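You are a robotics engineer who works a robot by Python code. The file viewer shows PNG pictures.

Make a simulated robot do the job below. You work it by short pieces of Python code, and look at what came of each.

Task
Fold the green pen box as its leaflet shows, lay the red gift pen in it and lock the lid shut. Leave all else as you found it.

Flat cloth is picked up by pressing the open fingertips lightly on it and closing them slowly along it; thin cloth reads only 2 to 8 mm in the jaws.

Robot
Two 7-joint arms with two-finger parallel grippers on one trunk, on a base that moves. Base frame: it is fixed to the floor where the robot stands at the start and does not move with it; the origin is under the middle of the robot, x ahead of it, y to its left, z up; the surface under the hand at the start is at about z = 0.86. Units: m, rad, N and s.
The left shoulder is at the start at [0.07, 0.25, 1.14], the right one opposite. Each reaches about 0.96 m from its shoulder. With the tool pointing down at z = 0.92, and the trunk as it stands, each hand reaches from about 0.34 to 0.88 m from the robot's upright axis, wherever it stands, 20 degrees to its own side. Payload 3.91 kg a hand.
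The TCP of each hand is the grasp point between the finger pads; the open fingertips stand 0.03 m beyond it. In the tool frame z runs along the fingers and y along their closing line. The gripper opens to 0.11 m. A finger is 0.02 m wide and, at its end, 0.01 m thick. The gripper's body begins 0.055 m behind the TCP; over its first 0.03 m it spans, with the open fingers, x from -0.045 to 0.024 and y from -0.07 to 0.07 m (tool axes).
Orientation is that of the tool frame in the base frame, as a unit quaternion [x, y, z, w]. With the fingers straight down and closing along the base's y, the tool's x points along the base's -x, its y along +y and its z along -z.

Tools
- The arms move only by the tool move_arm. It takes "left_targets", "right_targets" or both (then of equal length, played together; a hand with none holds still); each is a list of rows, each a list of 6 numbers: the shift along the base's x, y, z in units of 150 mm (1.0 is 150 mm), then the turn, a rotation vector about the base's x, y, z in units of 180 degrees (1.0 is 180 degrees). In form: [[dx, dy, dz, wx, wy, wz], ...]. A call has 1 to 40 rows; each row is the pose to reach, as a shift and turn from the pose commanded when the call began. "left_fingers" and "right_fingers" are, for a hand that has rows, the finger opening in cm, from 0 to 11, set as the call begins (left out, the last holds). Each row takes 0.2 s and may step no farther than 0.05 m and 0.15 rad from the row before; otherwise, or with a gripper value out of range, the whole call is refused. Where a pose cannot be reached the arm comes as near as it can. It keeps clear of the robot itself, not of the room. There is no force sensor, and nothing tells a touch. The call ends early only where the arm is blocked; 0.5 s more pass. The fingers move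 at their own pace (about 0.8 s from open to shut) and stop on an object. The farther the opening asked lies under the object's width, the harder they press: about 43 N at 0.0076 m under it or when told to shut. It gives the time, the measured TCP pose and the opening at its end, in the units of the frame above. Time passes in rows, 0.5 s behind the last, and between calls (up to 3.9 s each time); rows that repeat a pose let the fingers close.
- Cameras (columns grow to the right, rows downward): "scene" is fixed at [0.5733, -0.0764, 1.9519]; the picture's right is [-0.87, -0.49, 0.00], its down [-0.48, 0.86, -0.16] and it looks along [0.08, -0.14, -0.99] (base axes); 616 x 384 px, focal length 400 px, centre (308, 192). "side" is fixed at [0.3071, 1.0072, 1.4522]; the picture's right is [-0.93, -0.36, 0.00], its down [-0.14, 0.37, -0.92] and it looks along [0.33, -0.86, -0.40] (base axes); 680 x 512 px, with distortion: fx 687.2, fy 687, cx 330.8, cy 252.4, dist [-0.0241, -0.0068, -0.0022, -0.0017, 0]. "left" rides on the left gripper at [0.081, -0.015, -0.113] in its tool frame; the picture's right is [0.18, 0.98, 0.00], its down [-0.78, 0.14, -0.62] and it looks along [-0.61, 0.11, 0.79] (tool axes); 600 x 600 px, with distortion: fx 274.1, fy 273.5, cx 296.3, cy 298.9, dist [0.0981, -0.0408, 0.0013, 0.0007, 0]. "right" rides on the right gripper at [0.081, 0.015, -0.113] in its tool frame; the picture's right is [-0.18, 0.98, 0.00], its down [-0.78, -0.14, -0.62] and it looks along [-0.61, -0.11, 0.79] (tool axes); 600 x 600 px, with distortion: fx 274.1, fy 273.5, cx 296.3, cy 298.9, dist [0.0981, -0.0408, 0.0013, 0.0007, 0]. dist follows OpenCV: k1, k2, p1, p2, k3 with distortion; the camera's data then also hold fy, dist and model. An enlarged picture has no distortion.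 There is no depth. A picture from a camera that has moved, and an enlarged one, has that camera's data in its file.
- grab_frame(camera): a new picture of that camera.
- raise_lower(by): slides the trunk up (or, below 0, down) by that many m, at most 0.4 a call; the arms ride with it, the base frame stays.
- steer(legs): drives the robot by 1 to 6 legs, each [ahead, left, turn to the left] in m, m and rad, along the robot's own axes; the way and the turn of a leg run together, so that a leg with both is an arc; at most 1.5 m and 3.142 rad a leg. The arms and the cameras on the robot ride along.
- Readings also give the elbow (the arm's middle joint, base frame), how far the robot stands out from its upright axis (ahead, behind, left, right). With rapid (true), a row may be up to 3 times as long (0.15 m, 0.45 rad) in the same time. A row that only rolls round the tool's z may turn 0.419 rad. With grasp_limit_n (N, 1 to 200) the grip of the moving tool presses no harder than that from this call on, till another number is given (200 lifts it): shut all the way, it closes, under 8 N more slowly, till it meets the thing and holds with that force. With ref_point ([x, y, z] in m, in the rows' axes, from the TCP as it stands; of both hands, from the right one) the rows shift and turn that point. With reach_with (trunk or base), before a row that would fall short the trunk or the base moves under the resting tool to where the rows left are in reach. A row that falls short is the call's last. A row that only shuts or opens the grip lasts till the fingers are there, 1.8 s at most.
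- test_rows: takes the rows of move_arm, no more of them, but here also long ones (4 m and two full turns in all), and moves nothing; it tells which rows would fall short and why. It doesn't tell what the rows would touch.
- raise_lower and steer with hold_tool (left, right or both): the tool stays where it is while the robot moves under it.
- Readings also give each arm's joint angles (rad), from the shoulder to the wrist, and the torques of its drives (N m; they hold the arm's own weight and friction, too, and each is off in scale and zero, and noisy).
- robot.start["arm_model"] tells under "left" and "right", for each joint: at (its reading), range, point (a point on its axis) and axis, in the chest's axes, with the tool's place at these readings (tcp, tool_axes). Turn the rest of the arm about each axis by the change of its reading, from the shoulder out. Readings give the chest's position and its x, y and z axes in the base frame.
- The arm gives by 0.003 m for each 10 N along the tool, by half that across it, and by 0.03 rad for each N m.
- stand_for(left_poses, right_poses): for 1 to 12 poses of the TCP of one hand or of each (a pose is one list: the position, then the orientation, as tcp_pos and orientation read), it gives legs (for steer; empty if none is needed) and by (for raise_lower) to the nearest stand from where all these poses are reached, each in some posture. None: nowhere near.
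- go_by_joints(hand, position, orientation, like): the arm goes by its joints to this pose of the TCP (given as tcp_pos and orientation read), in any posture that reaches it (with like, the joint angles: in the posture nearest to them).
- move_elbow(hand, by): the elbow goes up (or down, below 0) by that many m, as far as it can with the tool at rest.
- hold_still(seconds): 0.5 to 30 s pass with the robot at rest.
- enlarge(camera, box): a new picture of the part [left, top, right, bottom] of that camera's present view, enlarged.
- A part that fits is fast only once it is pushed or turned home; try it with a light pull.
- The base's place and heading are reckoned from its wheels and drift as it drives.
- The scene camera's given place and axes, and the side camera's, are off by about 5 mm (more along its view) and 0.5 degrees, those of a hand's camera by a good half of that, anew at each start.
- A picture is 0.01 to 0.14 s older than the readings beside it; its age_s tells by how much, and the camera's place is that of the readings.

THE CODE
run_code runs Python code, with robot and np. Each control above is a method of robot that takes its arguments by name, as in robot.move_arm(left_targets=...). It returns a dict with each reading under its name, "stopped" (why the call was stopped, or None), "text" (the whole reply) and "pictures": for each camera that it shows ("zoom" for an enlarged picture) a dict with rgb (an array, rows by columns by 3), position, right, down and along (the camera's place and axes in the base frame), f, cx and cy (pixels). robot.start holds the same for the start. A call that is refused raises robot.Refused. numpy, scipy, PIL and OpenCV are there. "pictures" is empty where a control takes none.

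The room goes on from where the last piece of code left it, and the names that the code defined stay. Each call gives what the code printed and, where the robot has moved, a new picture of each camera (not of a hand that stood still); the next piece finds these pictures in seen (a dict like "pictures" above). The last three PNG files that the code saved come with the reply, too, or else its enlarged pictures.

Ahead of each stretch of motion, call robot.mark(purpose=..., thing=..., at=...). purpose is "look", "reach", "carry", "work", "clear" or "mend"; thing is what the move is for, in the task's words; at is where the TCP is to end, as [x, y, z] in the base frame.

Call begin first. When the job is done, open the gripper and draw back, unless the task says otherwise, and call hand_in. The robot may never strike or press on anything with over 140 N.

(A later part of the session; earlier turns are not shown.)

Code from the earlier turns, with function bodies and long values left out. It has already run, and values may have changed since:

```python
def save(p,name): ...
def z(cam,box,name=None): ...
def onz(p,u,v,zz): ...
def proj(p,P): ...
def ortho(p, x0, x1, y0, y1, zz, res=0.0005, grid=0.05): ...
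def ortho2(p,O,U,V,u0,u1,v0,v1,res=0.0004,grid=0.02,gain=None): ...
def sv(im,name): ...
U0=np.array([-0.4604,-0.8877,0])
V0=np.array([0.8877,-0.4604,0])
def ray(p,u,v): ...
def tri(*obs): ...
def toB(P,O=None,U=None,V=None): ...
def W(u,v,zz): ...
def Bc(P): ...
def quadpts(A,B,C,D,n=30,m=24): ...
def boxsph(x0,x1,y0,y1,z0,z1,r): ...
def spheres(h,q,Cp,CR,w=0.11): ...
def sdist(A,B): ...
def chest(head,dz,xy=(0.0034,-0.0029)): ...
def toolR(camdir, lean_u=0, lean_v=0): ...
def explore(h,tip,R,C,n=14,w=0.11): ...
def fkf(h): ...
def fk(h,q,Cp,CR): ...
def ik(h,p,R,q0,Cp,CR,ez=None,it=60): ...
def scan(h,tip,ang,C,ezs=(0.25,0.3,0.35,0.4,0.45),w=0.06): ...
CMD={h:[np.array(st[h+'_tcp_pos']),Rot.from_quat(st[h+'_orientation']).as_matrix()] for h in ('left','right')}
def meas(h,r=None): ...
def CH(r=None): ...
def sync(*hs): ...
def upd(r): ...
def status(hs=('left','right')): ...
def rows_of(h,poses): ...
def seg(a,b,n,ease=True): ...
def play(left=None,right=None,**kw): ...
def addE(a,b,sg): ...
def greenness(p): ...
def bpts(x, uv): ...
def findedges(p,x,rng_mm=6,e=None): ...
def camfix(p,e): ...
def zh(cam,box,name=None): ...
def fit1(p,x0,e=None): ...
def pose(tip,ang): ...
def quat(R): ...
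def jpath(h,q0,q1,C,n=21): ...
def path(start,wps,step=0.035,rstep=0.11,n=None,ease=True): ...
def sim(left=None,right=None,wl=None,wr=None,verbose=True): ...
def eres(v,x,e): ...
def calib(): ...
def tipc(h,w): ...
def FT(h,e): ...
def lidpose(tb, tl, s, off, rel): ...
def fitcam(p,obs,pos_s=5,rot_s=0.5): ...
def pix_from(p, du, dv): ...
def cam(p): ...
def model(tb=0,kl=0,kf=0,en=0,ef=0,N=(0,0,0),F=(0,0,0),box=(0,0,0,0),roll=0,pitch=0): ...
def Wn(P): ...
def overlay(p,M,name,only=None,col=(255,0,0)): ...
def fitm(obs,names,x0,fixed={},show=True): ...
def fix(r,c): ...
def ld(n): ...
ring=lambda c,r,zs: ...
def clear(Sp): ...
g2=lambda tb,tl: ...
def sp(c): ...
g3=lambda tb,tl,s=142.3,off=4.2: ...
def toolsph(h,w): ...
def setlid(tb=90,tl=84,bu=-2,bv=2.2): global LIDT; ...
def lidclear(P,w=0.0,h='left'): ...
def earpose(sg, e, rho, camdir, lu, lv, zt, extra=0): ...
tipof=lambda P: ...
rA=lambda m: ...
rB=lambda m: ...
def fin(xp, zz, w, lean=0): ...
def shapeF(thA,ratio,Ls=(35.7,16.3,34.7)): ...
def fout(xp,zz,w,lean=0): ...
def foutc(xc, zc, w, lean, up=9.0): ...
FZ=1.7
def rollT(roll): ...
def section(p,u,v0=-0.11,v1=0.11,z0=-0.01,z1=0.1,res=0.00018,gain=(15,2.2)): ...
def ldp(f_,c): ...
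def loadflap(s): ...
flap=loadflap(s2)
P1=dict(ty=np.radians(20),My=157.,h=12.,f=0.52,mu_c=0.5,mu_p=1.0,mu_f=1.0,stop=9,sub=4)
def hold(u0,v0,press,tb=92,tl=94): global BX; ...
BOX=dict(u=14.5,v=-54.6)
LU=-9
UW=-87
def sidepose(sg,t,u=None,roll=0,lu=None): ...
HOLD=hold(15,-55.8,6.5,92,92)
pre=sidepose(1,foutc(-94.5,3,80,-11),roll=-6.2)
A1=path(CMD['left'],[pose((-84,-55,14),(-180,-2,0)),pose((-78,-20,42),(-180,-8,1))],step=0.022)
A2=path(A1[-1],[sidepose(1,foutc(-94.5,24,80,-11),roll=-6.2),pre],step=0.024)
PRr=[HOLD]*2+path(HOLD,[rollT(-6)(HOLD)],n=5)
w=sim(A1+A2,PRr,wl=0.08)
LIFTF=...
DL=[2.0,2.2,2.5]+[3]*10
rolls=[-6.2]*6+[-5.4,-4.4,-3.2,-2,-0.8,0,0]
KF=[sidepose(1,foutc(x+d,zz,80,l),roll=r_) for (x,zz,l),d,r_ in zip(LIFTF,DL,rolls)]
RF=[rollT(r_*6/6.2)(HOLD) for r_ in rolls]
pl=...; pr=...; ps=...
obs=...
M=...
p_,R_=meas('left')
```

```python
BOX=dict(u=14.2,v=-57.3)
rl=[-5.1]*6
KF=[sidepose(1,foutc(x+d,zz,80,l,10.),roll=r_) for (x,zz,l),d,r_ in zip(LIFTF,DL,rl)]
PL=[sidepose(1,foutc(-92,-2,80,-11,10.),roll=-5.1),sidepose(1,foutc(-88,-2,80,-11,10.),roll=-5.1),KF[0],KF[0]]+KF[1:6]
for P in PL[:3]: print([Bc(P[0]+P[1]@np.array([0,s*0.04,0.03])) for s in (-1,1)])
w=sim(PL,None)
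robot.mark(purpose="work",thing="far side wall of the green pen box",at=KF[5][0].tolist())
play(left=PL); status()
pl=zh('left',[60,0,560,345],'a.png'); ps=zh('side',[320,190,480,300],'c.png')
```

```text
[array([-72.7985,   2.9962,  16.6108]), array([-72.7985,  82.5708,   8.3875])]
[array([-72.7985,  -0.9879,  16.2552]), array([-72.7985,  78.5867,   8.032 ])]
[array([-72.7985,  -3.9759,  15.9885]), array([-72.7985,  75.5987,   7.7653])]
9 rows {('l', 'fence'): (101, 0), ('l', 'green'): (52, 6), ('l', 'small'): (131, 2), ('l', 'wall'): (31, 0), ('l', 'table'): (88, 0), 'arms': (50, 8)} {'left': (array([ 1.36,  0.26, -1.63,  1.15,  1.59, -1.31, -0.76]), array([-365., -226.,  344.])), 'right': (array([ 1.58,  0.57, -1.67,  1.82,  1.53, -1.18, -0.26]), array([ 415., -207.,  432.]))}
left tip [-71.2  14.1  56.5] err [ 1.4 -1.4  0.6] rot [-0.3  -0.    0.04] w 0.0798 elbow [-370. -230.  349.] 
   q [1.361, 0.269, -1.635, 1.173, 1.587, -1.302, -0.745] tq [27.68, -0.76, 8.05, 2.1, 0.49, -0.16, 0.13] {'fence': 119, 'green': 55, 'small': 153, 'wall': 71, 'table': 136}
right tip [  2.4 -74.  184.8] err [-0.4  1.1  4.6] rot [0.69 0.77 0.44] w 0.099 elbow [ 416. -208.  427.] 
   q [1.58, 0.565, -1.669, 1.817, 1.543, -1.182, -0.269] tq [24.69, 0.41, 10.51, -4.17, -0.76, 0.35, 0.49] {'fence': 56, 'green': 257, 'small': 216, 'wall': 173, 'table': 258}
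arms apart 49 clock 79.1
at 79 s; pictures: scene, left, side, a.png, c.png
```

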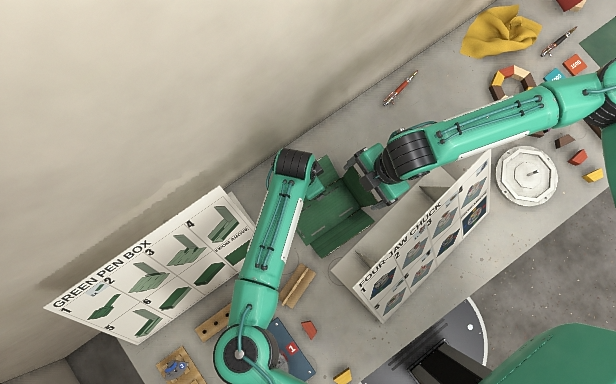

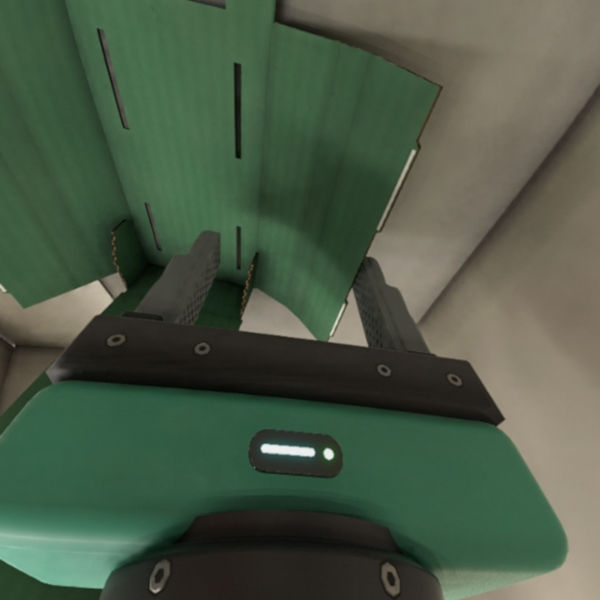

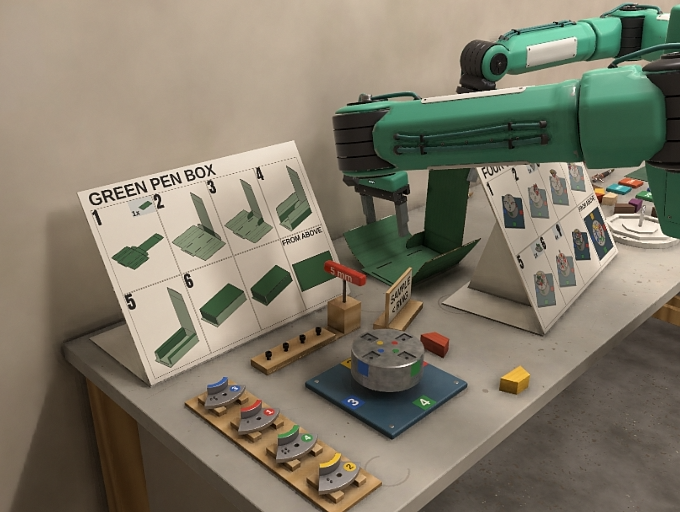

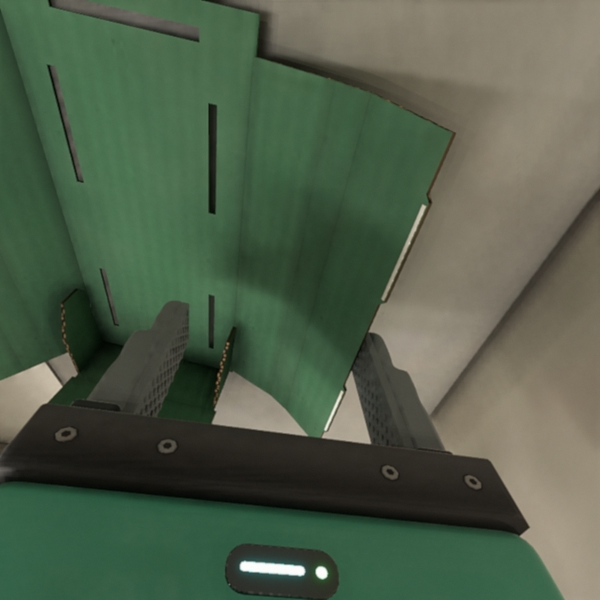

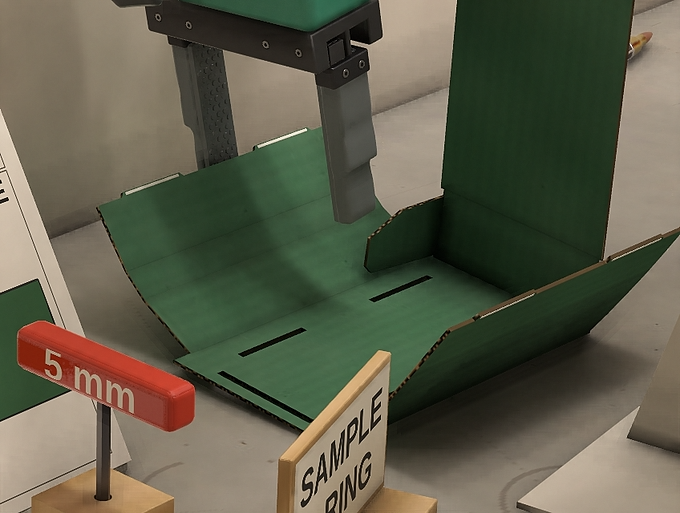

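```python
rollsL=[-4.5,-3.7,-2.7,-1.7,-0.7,0,0]; rollsR=[-5.3,-4.3,-3.1,-2,-0.8,0,0]
LF=LIFTF[6:-1]+[(27,56,0)]
PL=[sidepose(1,foutc(x+3,zz+1,80,l,10.),roll=r_) for (x,zz,l),r_ in zip(LF,rollsL)]
PR=[rollT(r_)(HOLD) for r_ in rollsR]
w=sim(PL,PR)
if min(v[0] for v in w.values())>12:
    robot.mark(purpose="work",thing="far side wall of the green pen box",at=PL[-1][0].tolist())
    play(PL,PR); status()
    pl=zh('left',[60,0,560,345],'a.png'); ps=zh('side',[330,190,490,300],'c.png')
```

```text
7 rows {('l', 'fence'): (79, 6), ('l', 'green'): (59, 0), ('l', 'small'): (96, 6), ('l', 'wall'): (76, 0), ('l', 'table'): (132, 6), ('r', 'fence'): (61, 0), ('r', 'green'): (256, 4), ('r', 'small'): (216, 0), ('r', 'wall'): (147, 5), ('r', 'table'): (252, 0), 'arms': (35, 4)} {'left': (array([ 1.36,  0.42, -1.7 ,  1.58,  1.44, -1.22, -0.46]), array([-426., -249.,  347.])), 'right': (array([ 1.55,  0.53, -1.66,  1.68,  1.65, -1.22, -0.37]), array([ 402., -201.,  423.]))}
left tip [-73.  -75.7  52. ] err [-0.4  1.8  1.7] rot [-0.23  0.13  0.27] w 0.0795 elbow [-426. -254.  349.] 
   q [1.354, 0.426, -1.691, 1.593, 1.435, -1.222, -0.456] tq [24.12, 1.06, 8.65, 1.81, 0.32, 0.13, 0.11] {'fence': 77, 'green': 111, 'small': 95, 'wall': 175, 'table': 134}
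right tip [  1.7 -56.6 181.2] err [-1.4 -0.4  5.2] rot [0.1  0.54 0.57] w 0.099 elbow [ 401. -204.  422.] 
   q [1.559, 0.527, -1.646, 1.682, 1.658, -1.237, -0.375] tq [23.34, 1.38, 8.12, -4.16, -1.16, 0.4, 0.44] {'fence': 80, 'green': 254, 'small': 220, 'wall': 152, 'table': 261}
arms apart 38 clock 81.6
at 82 s; pictures: scene, right, left, side, a.png, c.png
```

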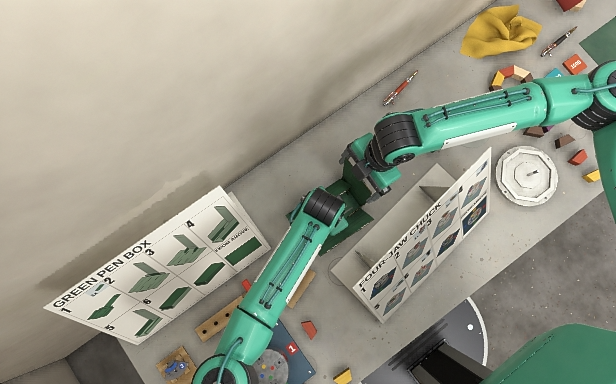

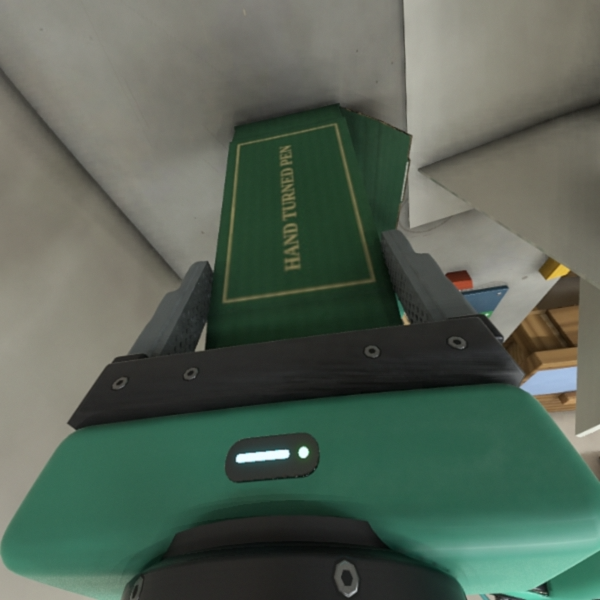

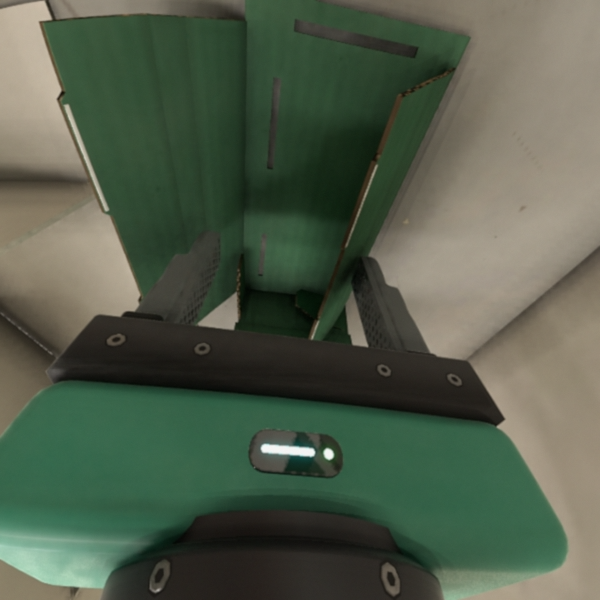

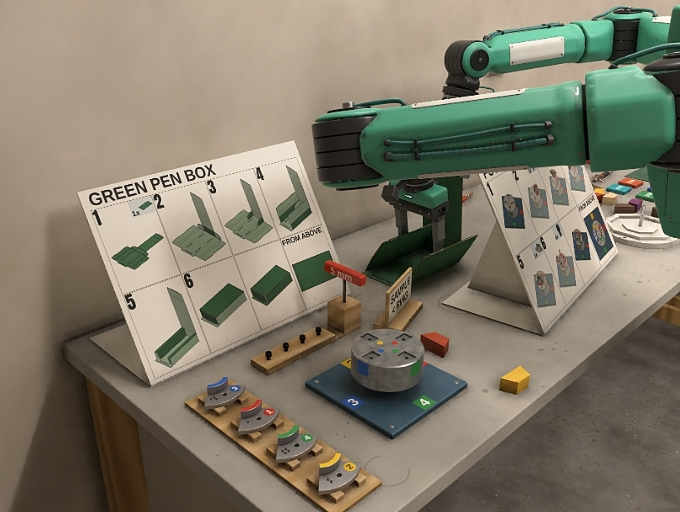

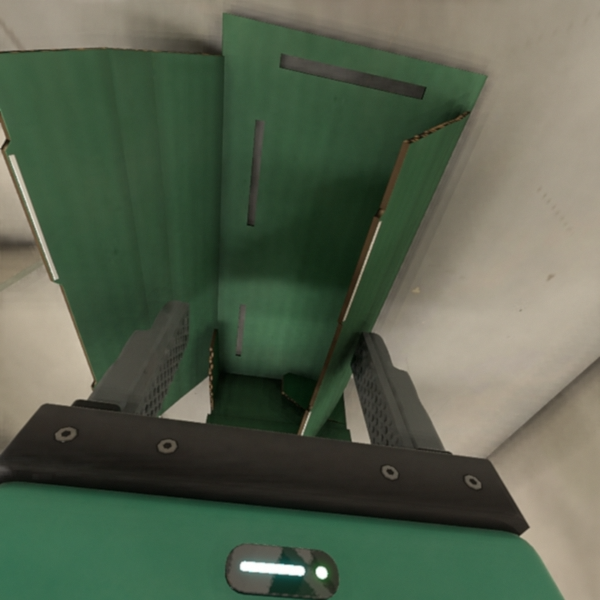

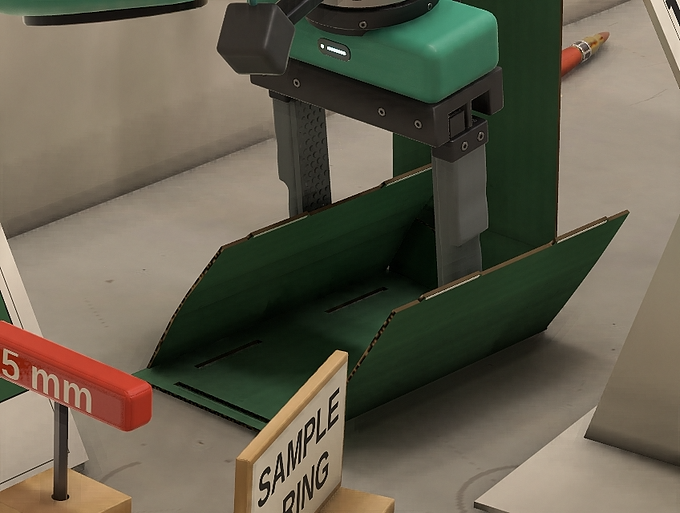

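```python
BOX=dict(u=14.2,v=-57.0)
P1_=path(CMD['left'],[sidepose(1,fout(x,zz,80,0)) for x,zz in ((10,55),(-12,58),(-34,59),(-50,68),(-58,84))],step=0.02)
P2_=path(P1_[-1],[sidepose(1,fin(x,zz,50,2)) for x,zz in ((-10,88),(-48,87),(-61,80),(-62,67))],step=0.024)
w=sim(P1_+P2_,None,wl=0.05)
if min(v[0] for v in w.values())>8:
    robot.mark(purpose="reach",thing="top of the far side wall of the green pen box",at=P2_[-1][0].tolist())
    play(left=P1_); play(left=P2_,left_fingers=5); status()
    pl=zh('left',[0,0,500,345],'a.png'); ps=zh('side',[330,190,490,300],'c.png'); pr=zh('right',[130,40,480,350],'b.png')
```

```text
11 rows {('l', 'fence'): (86, 0), ('l', 'green'): (53, 8), ('l', 'small'): (108, 0), ('l', 'wall'): (18, 10), ('l', 'table'): (137, 0), 'arms': (33, 0)} {'left': (array([ 1.38,  0.16, -1.62,  0.92,  1.57, -1.27, -0.89]), array([-328., -218.,  354.])), 'right': (array([ 1.56,  0.53, -1.65,  1.68,  1.66, -1.24, -0.38]), array([ 400., -203.,  426.]))}
left tip [-74.5  80.3  70.1] err [-1.8  0.5 -1. ] rot [-0.19  0.03  0.17] w 0.0507 elbow [-332. -219.  356.] 
   q [1.381, 0.182, -1.609, 0.962, 1.555, -1.271, -0.871] tq [29.89, -0.16, 7.16, 1.37, 0.07, 0.28, 0.15] {'fence': 121, 'green': 50, 'small': 167, 'wall': 22, 'table': 152}
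right tip [  1.9 -55.9 181. ] err [-1.2  0.   4.9] rot [0.09 0.15 0.36] w 0.099 elbow [ 404. -203.  424.] 
   q [1.562, 0.531, -1.644, 1.689, 1.655, -1.234, -0.37] tq [23.88, 0.91, 8.39, -3.62, -0.64, 0.0, 0.47] {'fence': 80, 'green': 254, 'small': 221, 'wall': 151, 'table': 262}
arms apart 64 clock 85.2
at 85 s; pictures: scene, left, side, a.png, c.png, b.png
```

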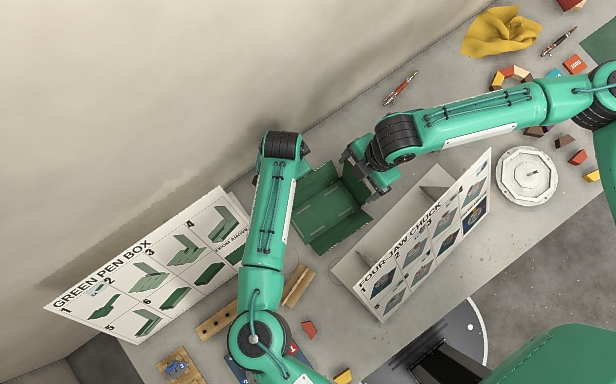

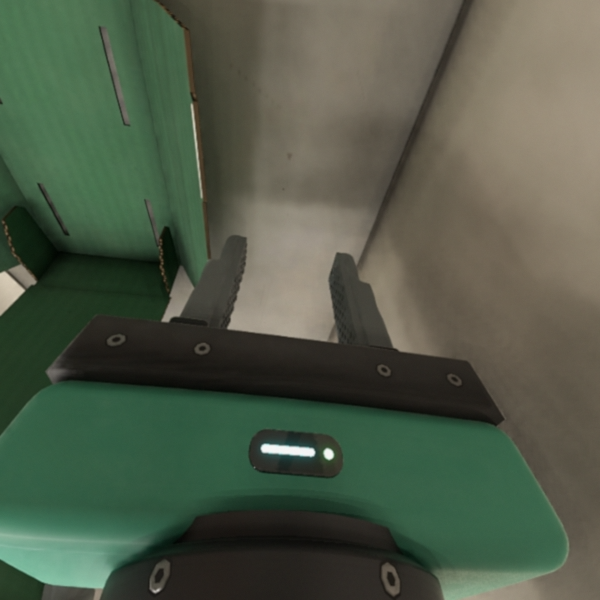

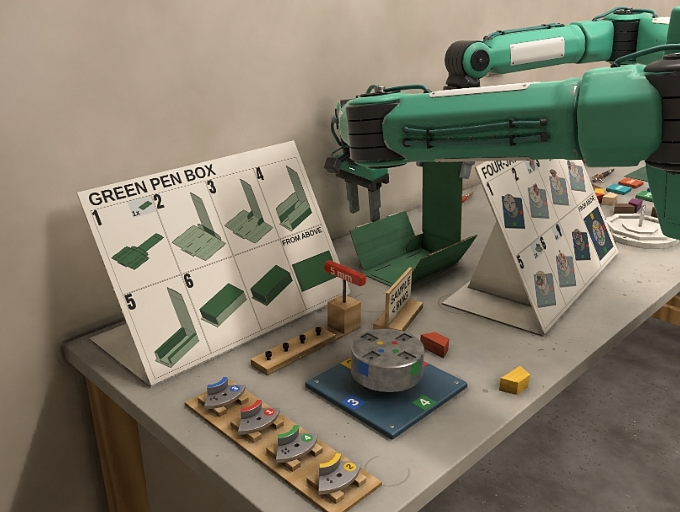

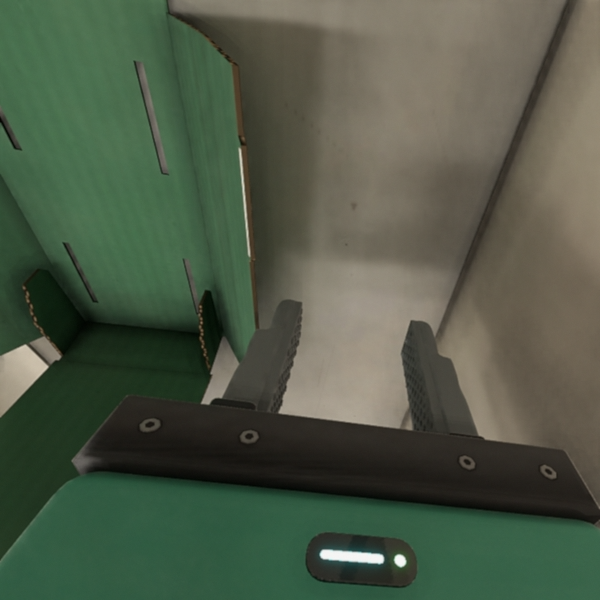

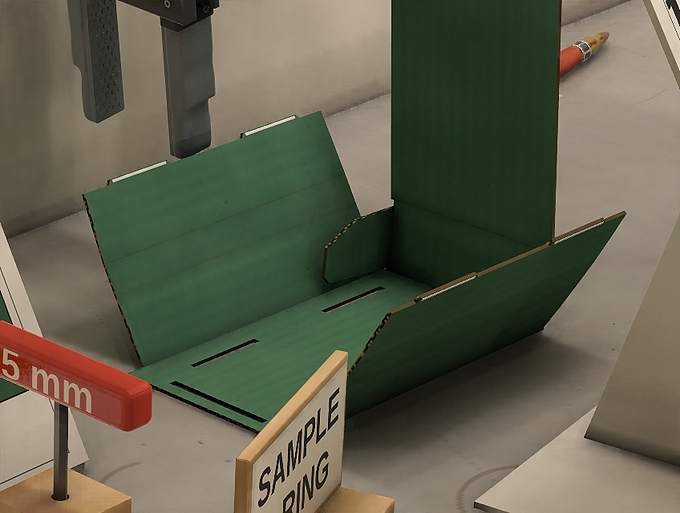

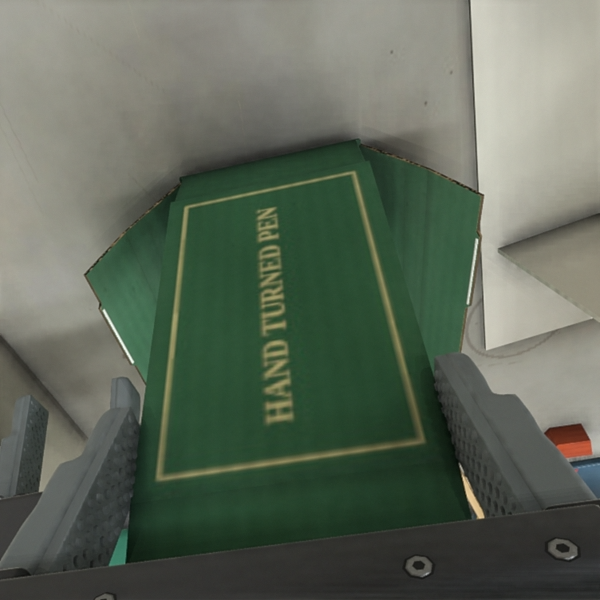

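```python
obs=[(pl,'inF',1,(232,63)),(pl,'outF',0,(169,13)),(pl,'slot01',1,(162,174)),(pl,'slot01',0,(135,62)),(pl,'slot0-1',1,(21,149)),(pl,'slot1-1',1,(97,301)),(pl,'lid',3,(60,360)),(pl,'earF',3,(199,307)),(pl,'earN',3,(25,286)),(ps,'inF',1,(86,194)),(ps,'inF',10,(320,111)),(ps,'inN',10,(625,212)),(ps,'lid',3,(552,241)),(ps,'lid',0,(391,199)),(ps,'earF',3,(327,248)),(ps,'earF',2,(326,277)),(pr,'inF',10,(85,275)),(pr,'inN',10,(481,195))]
M,s_=fitm(obs,['bu','bv','byaw','bz','N0','F0','tb','ef','en'],[15,-57,0,0,60,60,90,88,88],fixed=dict(kl=3))
print('edge mid',(M['inF'][5]+M['inF'][6])/2)
p_,R_=meas('left'); print('pad tip',[Bc(p_+R_@np.array([0,s*0.025,0.03])) for s in (-1,1)])
overlay(pl,M,'a.png');
```

```text
{'bu': np.float64(11.8), 'bv': np.float64(-57.3), 'byaw': np.float64(0.7), 'bz': np.float64(1.4), 'N0': np.float64(60.9), 'F0': np.float64(60.0), 'tb': np.float64(85.0), 'ef': np.float64(90.8), 'en': np.float64(87.7)} res [[0.7, -1.1], [-0.5, -1.5], [0.4, -1.2], [-0.5, -2.7], [2.6, -0.3], [3.1, 0.7], [-2.7, -0.6], [0.8, -0.9], [0.2, -1.8], [0.6, -2.3], [1.2, -2.9], [-0.5, -2.7], [1.3, 5.1], [1.9, -2.5], [1.8, -1.9], [0.7, -1.9], [-1.6, -1.8], [0.6, -3.3]]
edge mid [-77.2578  35.2286  76.5119]
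pad tip [array([-74.3871,  55.3423,  69.2042]), array([-74.5409, 105.3092,  71.0027])]
at 85 s; pictures: a.png
```

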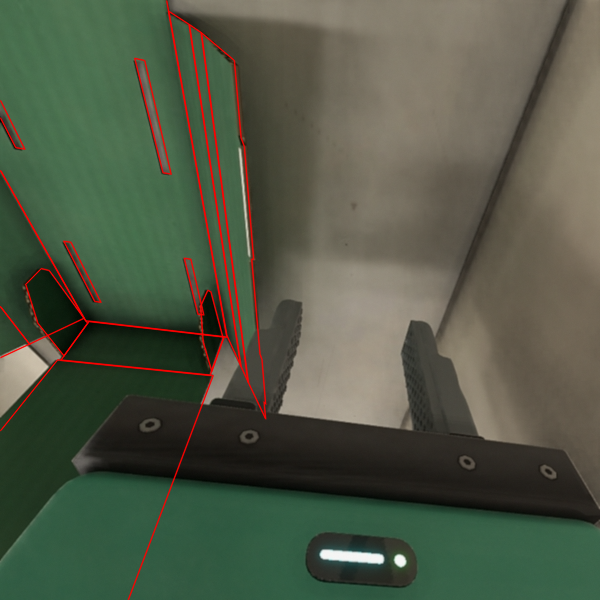

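```python
BOX=dict(u=12.0,v=-58.2)
CAP=[(-47,69),(-28,75),(-10,78.5),(8,79.3),(21,78.3),(29.5,77.2)]
P2=dict(P1,f=0.60); mx0=np.radians([120,14,11]); th0=flap.law(mx0,P2)[0]
ims=[]
for mu,dz in ((1.0,0),(0.5,1.2),(1.0,-1.5)):
    tr=[fin(x,zz+dz,50) for x,zz in [(-62,67)]+CAP+[(26,72)]]
    out,mx=flap.run(tr,th0,mx0,dict(P2,mu_f=mu,mu_p=max(mu,0.8)),dmax=0.1); ims.append(flap.draw(out,size=(200,180),sc=1.15,cols=8))
sv(np.vstack(ims),'b.png')
PL=[sidepose(1,fin(x,zz,50)) for x,zz in CAP]
HOLD=(HOLD[0]-0.0035*U0-0.0008*V0,HOLD[1])
w=sim(PL,[HOLD])
robot.mark(purpose="work",thing="top of the far side wall of the green pen box",at=PL[-1][0].tolist())
play(PL,[HOLD]); status()
pl=zh('left',[170,180,330,300],'a.png'); ps=zh('side',[360,205,440,265],'c.png')
```

```text
6 rows {('l', 'fence'): (115, 5), ('l', 'green'): (50, 0), ('l', 'small'): (150, 5), ('l', 'wall'): (31, 0), ('l', 'table'): (154, 0), ('r', 'fence'): (78, 0), ('r', 'green'): (252, 0), ('r', 'small'): (216, 0), ('r', 'wall'): (148, 0), ('r', 'table'): (253, 0), 'arms': (35, 3)} {'left': (array([ 1.39,  0.34, -1.64,  1.36,  1.52, -1.28, -0.62]), array([-399., -236.,  359.])), 'right': (array([ 1.55,  0.53, -1.65,  1.68,  1.64, -1.22, -0.37]), array([ 400., -201.,  421.]))}
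left tip [-75.3 -13.5  81.6] err [-0.4 -0.5  1.1] rot [-0.13  0.19  0.26] w 0.0507 elbow [-403. -237.  364.] 
   q [1.391, 0.354, -1.648, 1.379, 1.522, -1.271, -0.614] tq [25.73, 0.5, 8.8, 1.3, 0.15, 0.07, 0.09] {'fence': 116, 'green': 77, 'small': 148, 'wall': 110, 'table': 163}
right tip [ -1.8 -56.7 182.6] err [-1.5  0.1  6.6] rot [-0.21  0.35  0.62] w 0.099 elbow [ 399. -202.  428.] 
   q [1.56, 0.52, -1.656, 1.686, 1.648, -1.223, -0.365] tq [22.74, 0.67, 8.65, -4.16, -0.13, 0.2, 0.49] {'fence': 80, 'green': 251, 'small': 217, 'wall': 153, 'table': 261}
arms apart 35 clock 86.9
at 87 s; pictures: scene, right, left, side, b.png, a.png, c.png
```

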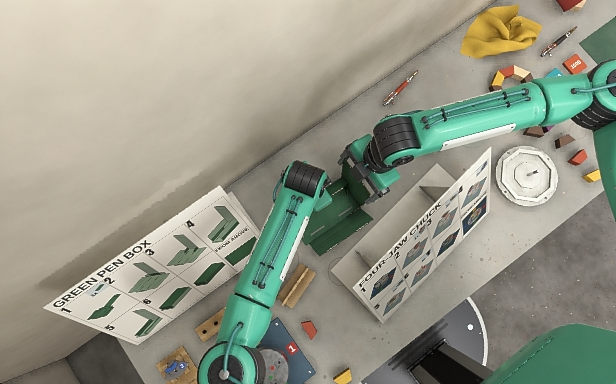

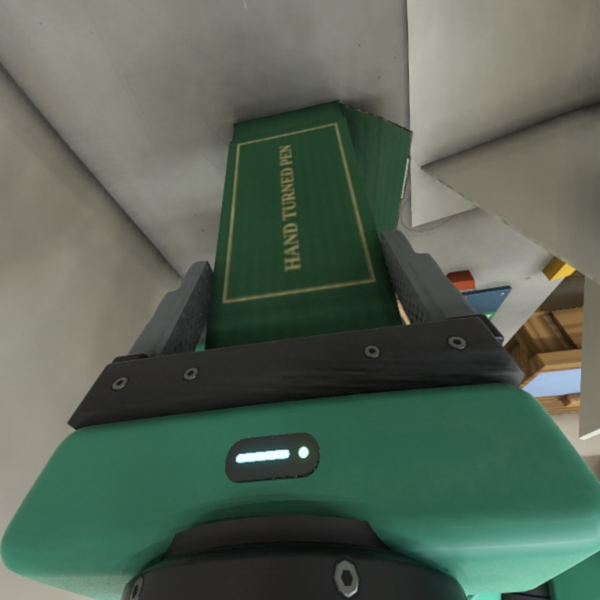

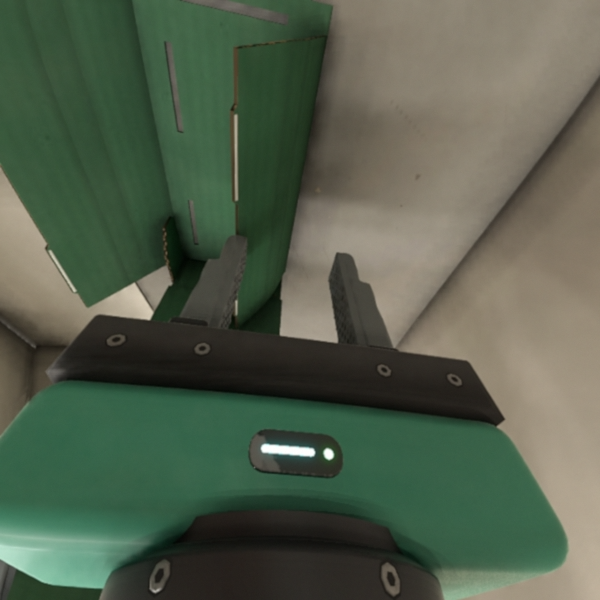

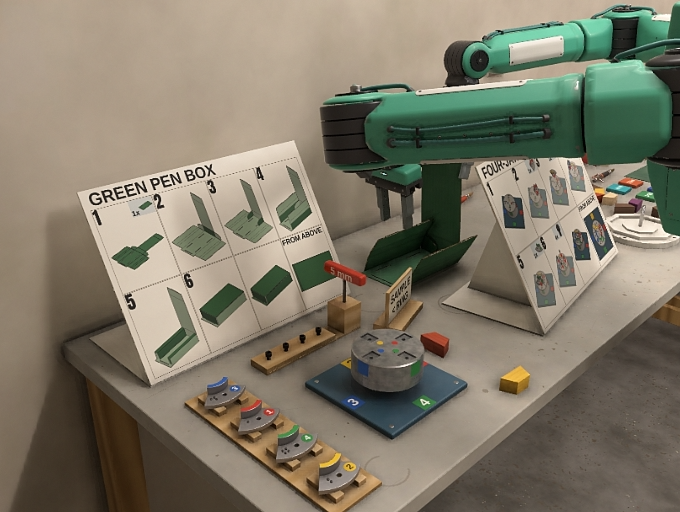

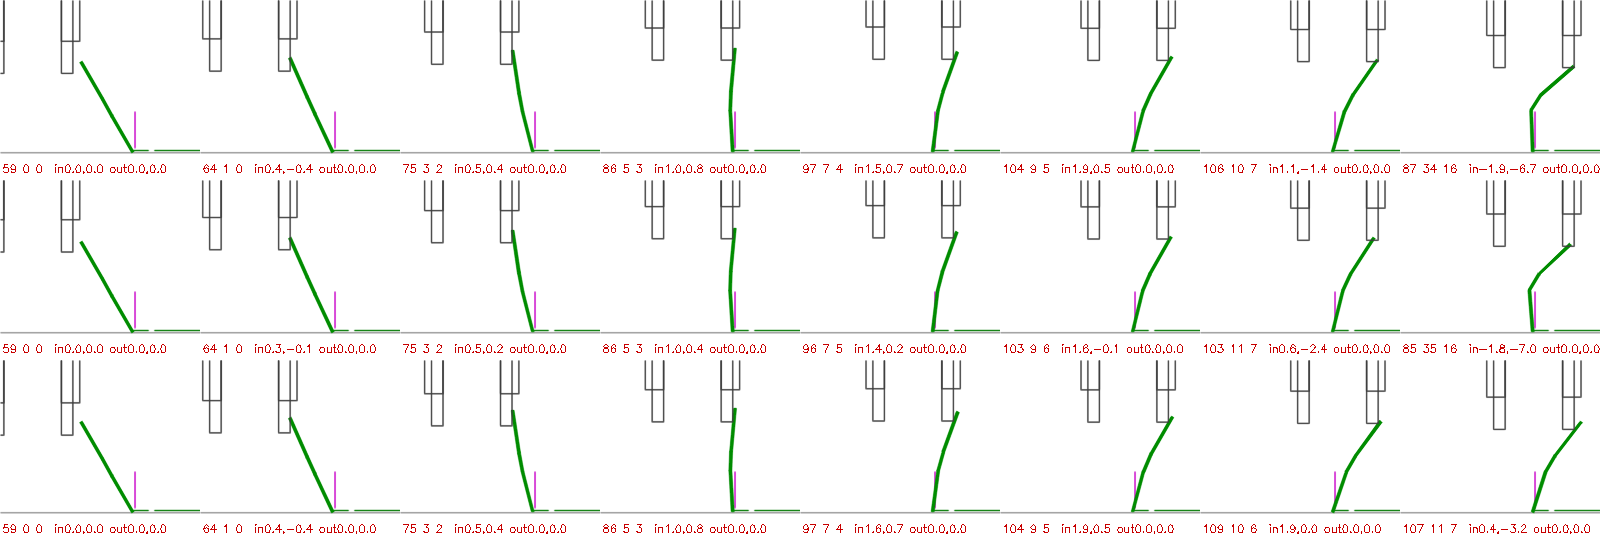

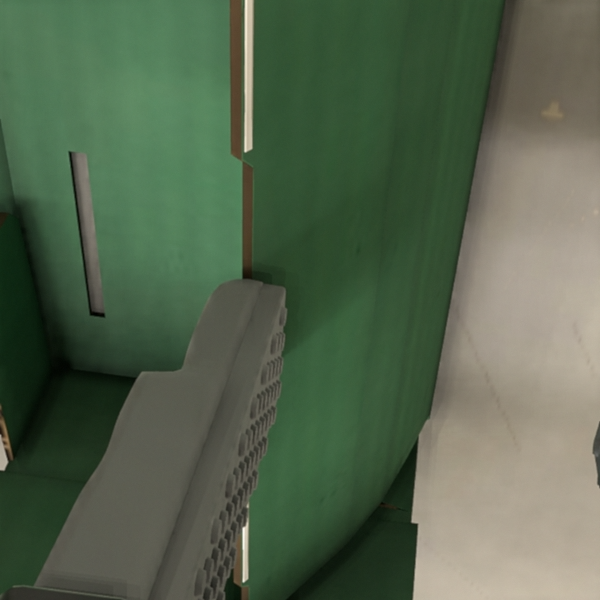

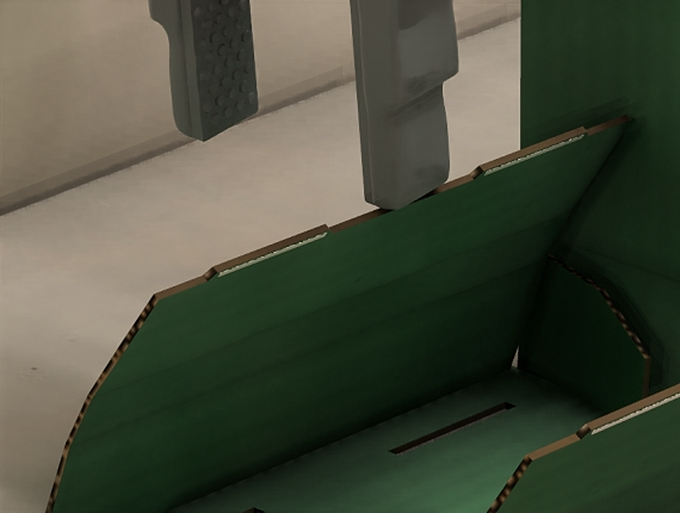

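```python
def margin(th,t):
    x,zz,dx,dz,_,_=flap.frames(th)[2]; xp=t[0]+t[2]/2; return 34.6-((xp-x)*dx+(t[1]-zz)*dz)
ROLL=[(26,73),(21,64),(19,54),(20,44),(23,34),(26,25),(28,17)]
ims=[]
for mu,dx,ez in ((1.5,0,32.7),(1.0,0,32.7),(0.6,0,32.7),(1.0,2,35),(1.0,-2,31)):
    pre_=[fin(x,zz+0.9,50) for x,zz in [(-62,67)]+CAP]
    tr=pre_+[fin(x+dx,zz+1,50) for x,zz in ROLL]+[(7.8,14,42,0),(7.8,12,32,0),(7.8,11,24,0),(7.8,10,18.8,0),(7.8,6.5,18.8,0)]
    out,mx=flap.run(tr,th0,mx0,dict(P2,mu_f=mu,mu_p=max(mu,0.8),earz=ez),dmax=0.1); out=out[len(pre_):]
    print(mu,dx,np.degrees(mx).round(),[round(margin(o[0],o[1]),1) for o in out],np.round(flap.tipD(out[-1][0]),1))
    ims.append(flap.draw(out,size=(135,130),sc=0.85,cols=12))
sv(np.vstack(ims),'a.png')
```

```text
1.5 0 [120. 108. 101.] [np.float64(3.9), np.float64(4.5), np.float64(4.9), np.float64(5.2), np.float64(5.3), np.float64(5.4), np.float64(5.3), np.float64(5.1), np.float64(5.5), np.float64(5.5), np.float64(5.5), np.float64(4.4)] [16.7 -0.5]
1.0 0 [120. 108. 102.] [np.float64(3.8), np.float64(4.4), np.float64(4.7), np.float64(5.0), np.float64(5.1), np.float64(5.2), np.float64(5.1), np.float64(5.0), np.float64(5.3), np.float64(5.4), np.float64(5.3), np.float64(4.3)] [16.6 -0.4]
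0.6 0 [120. 108.  97.] [np.float64(3.6), np.float64(4.1), np.float64(4.5), np.float64(5.6), np.float64(10.2), np.float64(10.1), np.float64(9.4), np.float64(6.3), np.float64(6.7), np.float64(6.7), np.float64(6.7), np.float64(4.3)] [16.7 -0.4]
1.0 2 [120.  20.  14.] [np.float64(18.8), np.float64(29.4), np.float64(39.6), np.float64(49.0), np.float64(57.9), np.float64(66.0), np.float64(73.3), np.float64(73.8), np.float64(73.9), np.float64(74.9), np.float64(76.0), np.float64(79.5)] [-0.6 88.6]
1.0 -2 [120. 114.  99.] [np.float64(3.8), np.float64(4.3), np.float64(4.7), np.float64(5.0), np.float64(5.1), np.float64(5.2), np.float64(5.2), np.float64(5.2), np.float64(6.0), np.float64(6.0), np.float64(6.0), np.float64(4.3)] [16.7 -0.5]
at 87 s; pictures: a.png
```

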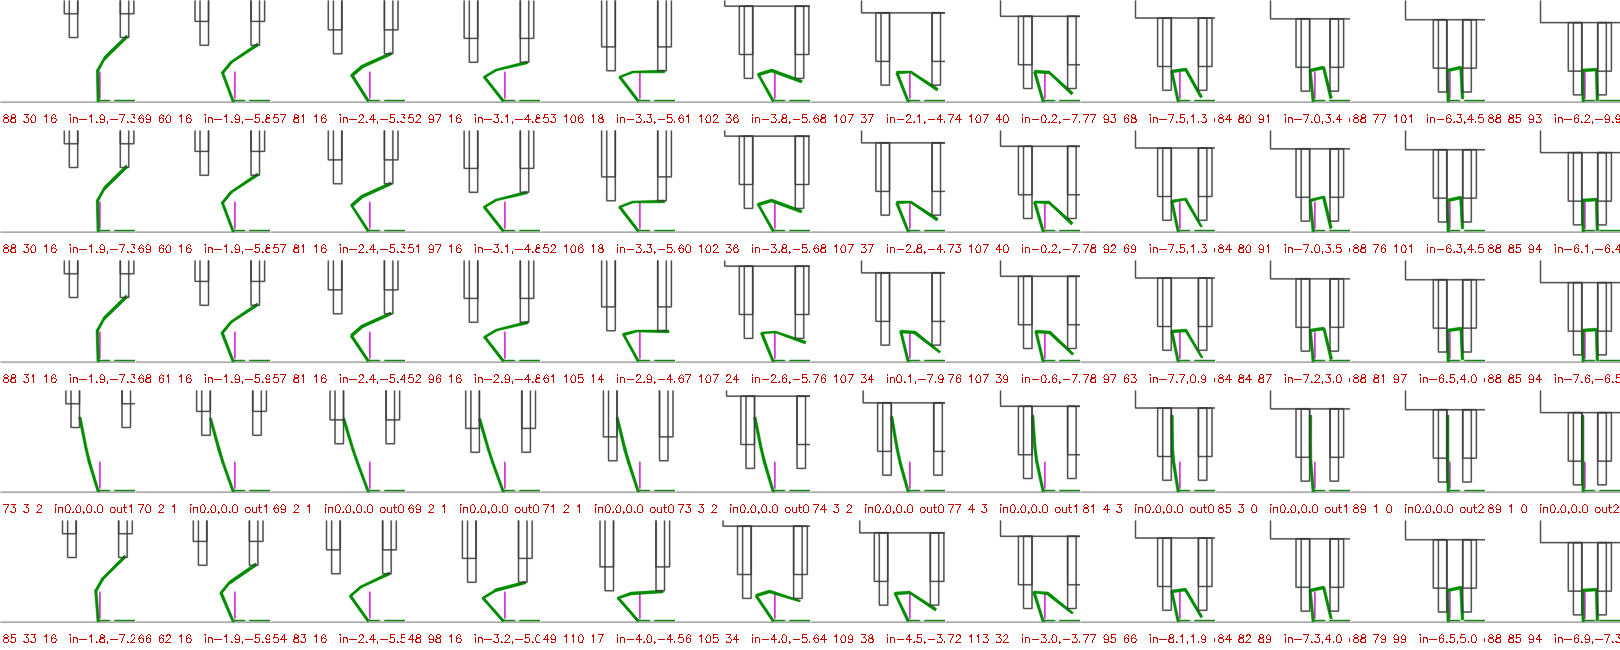

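```python
PL=[sidepose(1,fin(x,zz-0.5,50)) for x,zz in [(27.5,75),(25,71.5),(21,64),(19,54),(20,44),(22.5,35)]]
robot.mark(purpose="work",thing="top of the far side wall of the green pen box",at=PL[-1][0].tolist())
play(PL); status()
pl=zh('left',[100,0,450,345],'a.png'); ps=zh('side',[350,205,450,290],'c.png')
sv(section(ps,-161,-0.08,0.05,-0.01,0.07),'b.png')
```

```text
left tip [-76.6  -6.7  39.7] err [-1.7 -0.7  1.9] rot [-0.09  0.36  0.31] w 0.0507 elbow [-392. -236.  343.] 
   q [1.33, 0.325, -1.655, 1.302, 1.492, -1.229, -0.658] tq [25.51, 1.94, 7.51, 2.24, -0.06, 0.14, 0.1] {'fence': 109, 'green': 61, 'small': 136, 'wall': 103, 'table': 123}
right tip [ -2.5 -56.6 182.7] err [-2.   0.1  6.6] rot [ 0.04 -0.03  0.49] w 0.099 elbow [ 400. -200.  430.] 
   q [1.56, 0.522, -1.656, 1.686, 1.646, -1.22, -0.363] tq [23.11, 1.06, 8.18, -3.43, -0.34, -0.02, 0.41] {'fence': 81, 'green': 251, 'small': 218, 'wall': 152, 'table': 261}
arms apart 43 clock 88.6
at 89 s; pictures: scene, left, side, a.png, c.png, b.png
```

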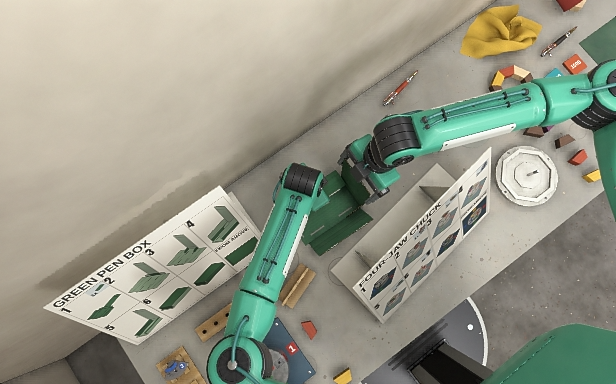

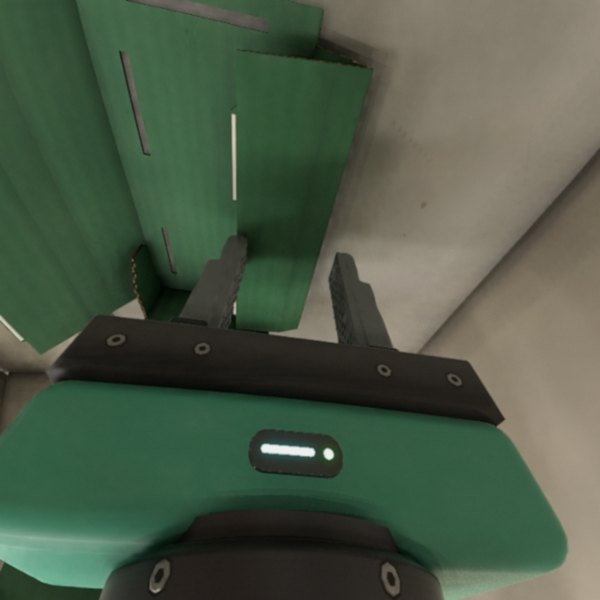

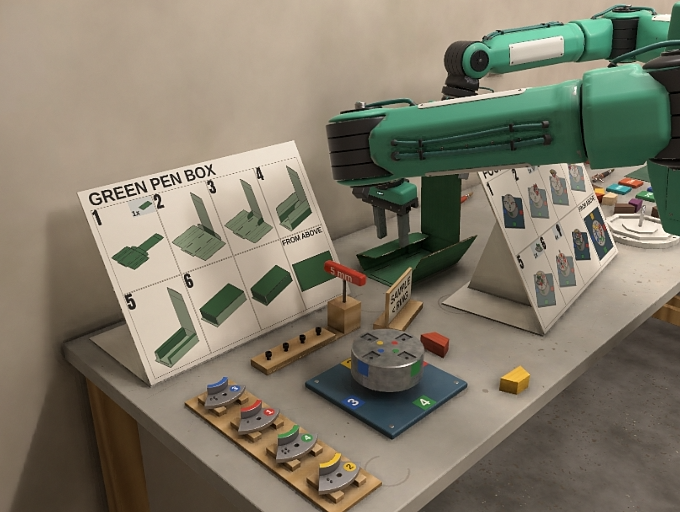

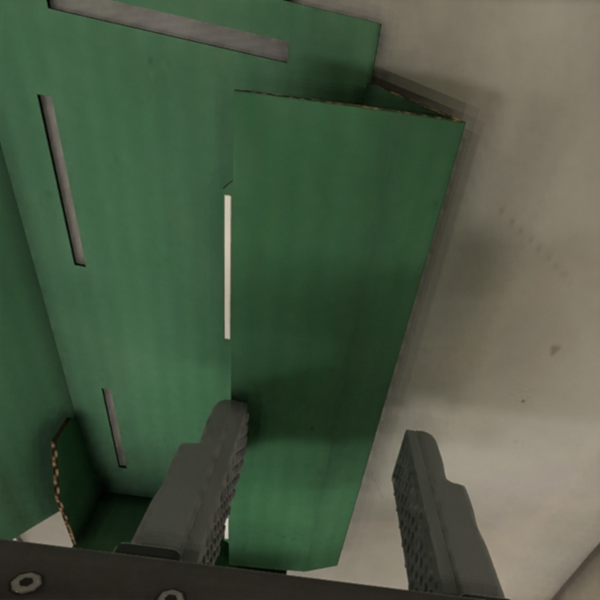

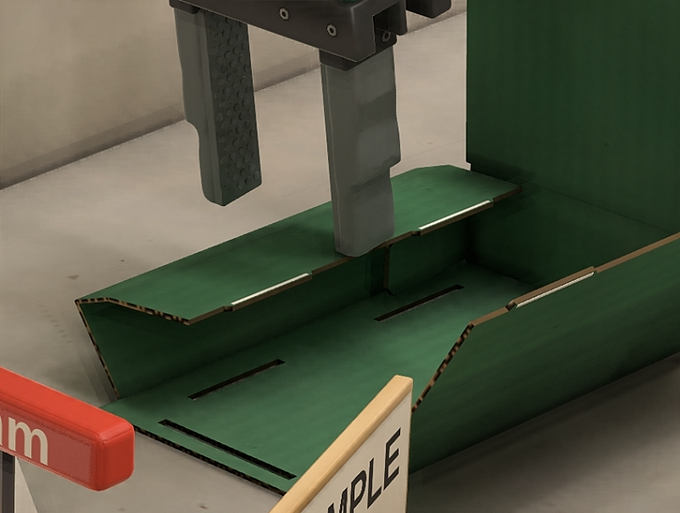

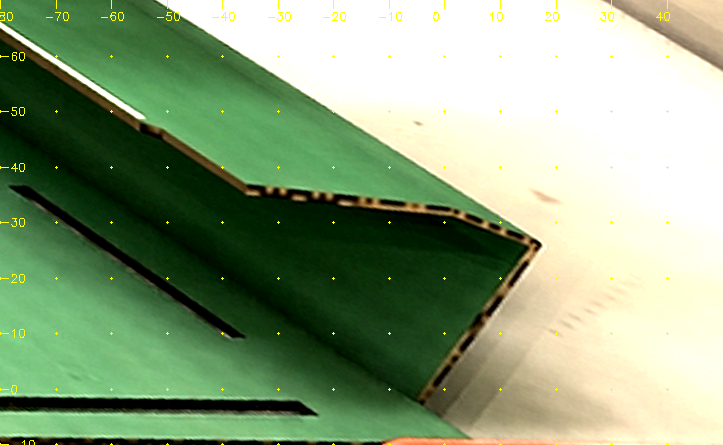

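```python
thc=np.radians([53,106,15]); x,zz,dx,dz,nx,nz=flap.frames(thc)[2]; ex,ez_=x+34.6*dx+nx,zz+34.6*dz+nz; print(ex,ez_)
x0=ex-4; z0=ez_+0.1
def stair(dx=0,dz=0):
    T=[fin(x0,z0,50),fin(x0,z0-0.3,50)]+[fin(x+dx,zz+dz,50) for x,zz in ((22,28),(23,21),(24,16))]
    c=-1+dx
    T+=[(c,16+dz,40,0),(5+dx,13+dz,40,0),(5+dx,13+dz,30,0),(7.8+dx,11+dz,30,0),(7.8+dx,11+dz,18.8,0),(7.8+dx,8+dz,18.8,0),(7.8+dx,5+dz,18.8,0)]
    return T
ims=[]
for mu,dx,dz,ez in ((1.5,0,0,32.7),(1.0,1.5,1,32.7),(0.6,0,0,32.7),(1.0,0,-1.5,35),(1.0,-2,0,31)):
    out,mx=flap.run(stair(dx,dz),thc,np.radians([120,106,17]),dict(P2,mu_f=mu,mu_p=max(mu,0.8),earz=ez),dmax=0.08)
    print(mu,dx,np.degrees(mx).round(),[float(round(margin(o[0],o[1]),1)) for o in out],[np.round(flap.tipD(o[0]),1).tolist() for o in out[-4:]],out[-1][2][:2].round(1).tolist())
    ims.append(flap.draw(out,size=(135,130),sc=0.85,cols=12))
sv(np.vstack(ims),'a.png')
```

```text
27.844446753914905 38.301264612202026
1.5 0 [120. 108. 107.] [4.1, 4.1, 4.4, 4.2, 4.2, 4.4, 4.1, 4.4, 4.3, 4.4, 4.3, 4.2] [[24.9, 4.4], [16.9, 4.0], [16.7, 1.1], [16.5, -1.8]] [[-3.9, -0.1], [3.3, -4.8]]
1.0 1.5 [120. 108. 108.] [4.1, 4.1, 4.3, 4.2, 4.2, 4.4, 4.1, 4.4, 4.3, 5.4, 5.3, 3.7] [[26.5, 5.4], [18.5, 4.0], [18.2, 1.1], [18.1, -0.3]] [[-5.3, -5.6], [19.0, -20.0]]
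0.6 0 [120. 109.  97.] [4.1, 5.5, 10.4, 10.2, 7.9, 8.3, 7.4, 7.6, 7.5, 7.6, 5.8, 2.8] [[26.6, 1.6], [16.9, 0.7], [16.8, -0.4], [16.7, -0.5]] [[-8.8, -7.5], [5.7, -4.5]]
1.0 0 [120. 106. 108.] [4.0, 4.1, 4.4, 4.4, 4.3, 4.5, 2.5, 2.8, 2.7, 2.9, 2.7, 2.1] [[24.2, 4.3], [16.8, 4.0], [16.6, 1.2], [16.5, -1.2]] [[-3.7, -3.4], [4.1, -4.1]]
1.0 -2 [120. 112. 107.] [4.1, 4.1, 4.8, 4.6, 4.6, 4.8, 4.5, 4.8, 4.7, 4.8, 4.7, 4.4] [[23.1, 4.1], [14.9, 3.6], [14.7, 0.7], [14.5, -2.1]] [[-3.9, -3.1], [3.0, -3.0]]
at 89 s; pictures: a.png
```

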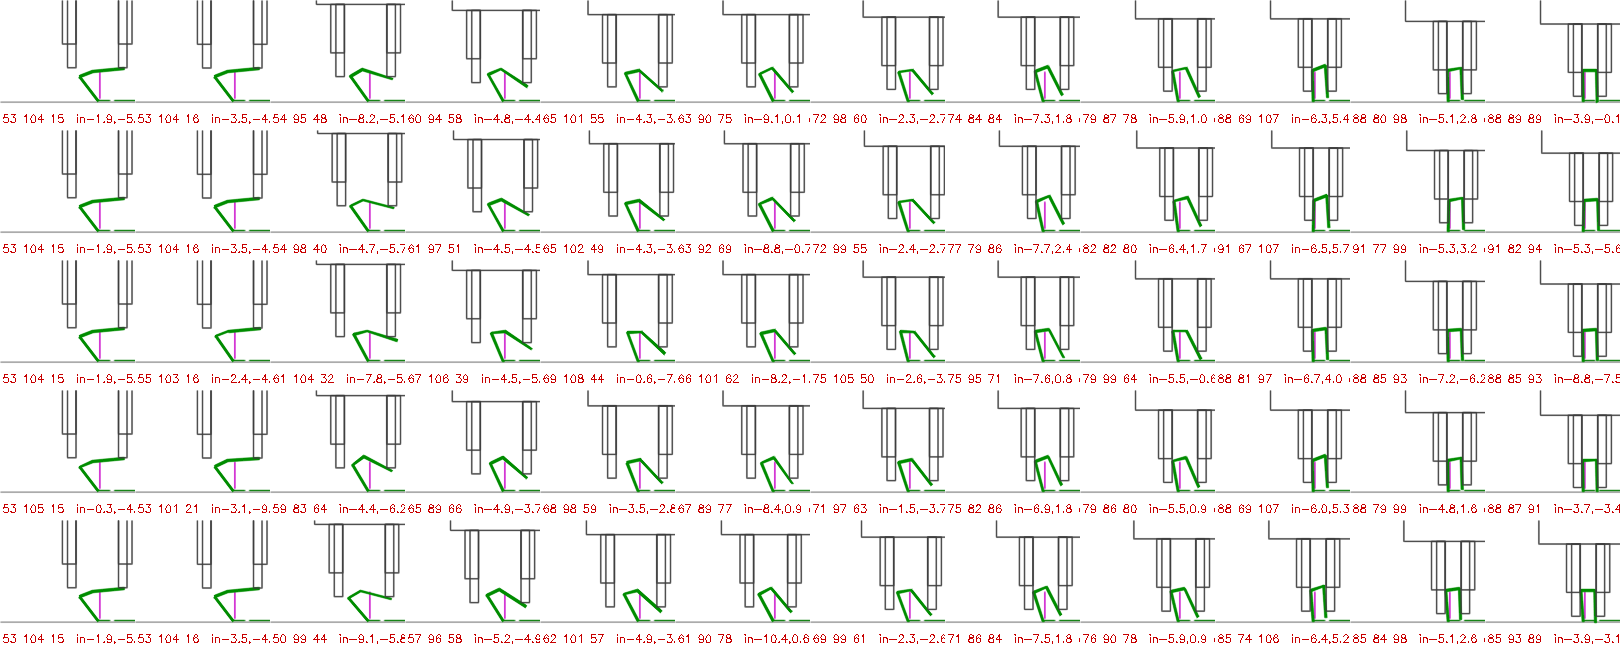

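```python
import inspect,time
status()
```

```text
left tip [-76.6  -6.7  39.7] err [-1.7 -0.7  1.9] rot [-0.09  0.36  0.31] w 0.0507 elbow [-392. -236.  343.] 
   q [1.33, 0.325, -1.655, 1.302, 1.492, -1.229, -0.658] tq [25.51, 1.94, 7.51, 2.24, -0.06, 0.14, 0.1] {'fence': 109, 'green': 61, 'small': 136, 'wall': 103, 'table': 123}
right tip [ -2.5 -56.6 182.7] err [-2.   0.1  6.6] rot [ 0.04 -0.03  0.49] w 0.099 elbow [ 400. -200.  430.] 
   q [1.56, 0.522, -1.656, 1.686, 1.646, -1.22, -0.363] tq [23.11, 1.06, 8.18, -3.43, -0.34, -0.02, 0.41] {'fence': 81, 'green': 251, 'small': 218, 'wall': 152, 'table': 261}
arms apart 43 clock 88.6
at 89 s; pictures: none, as the robot has not moved
```

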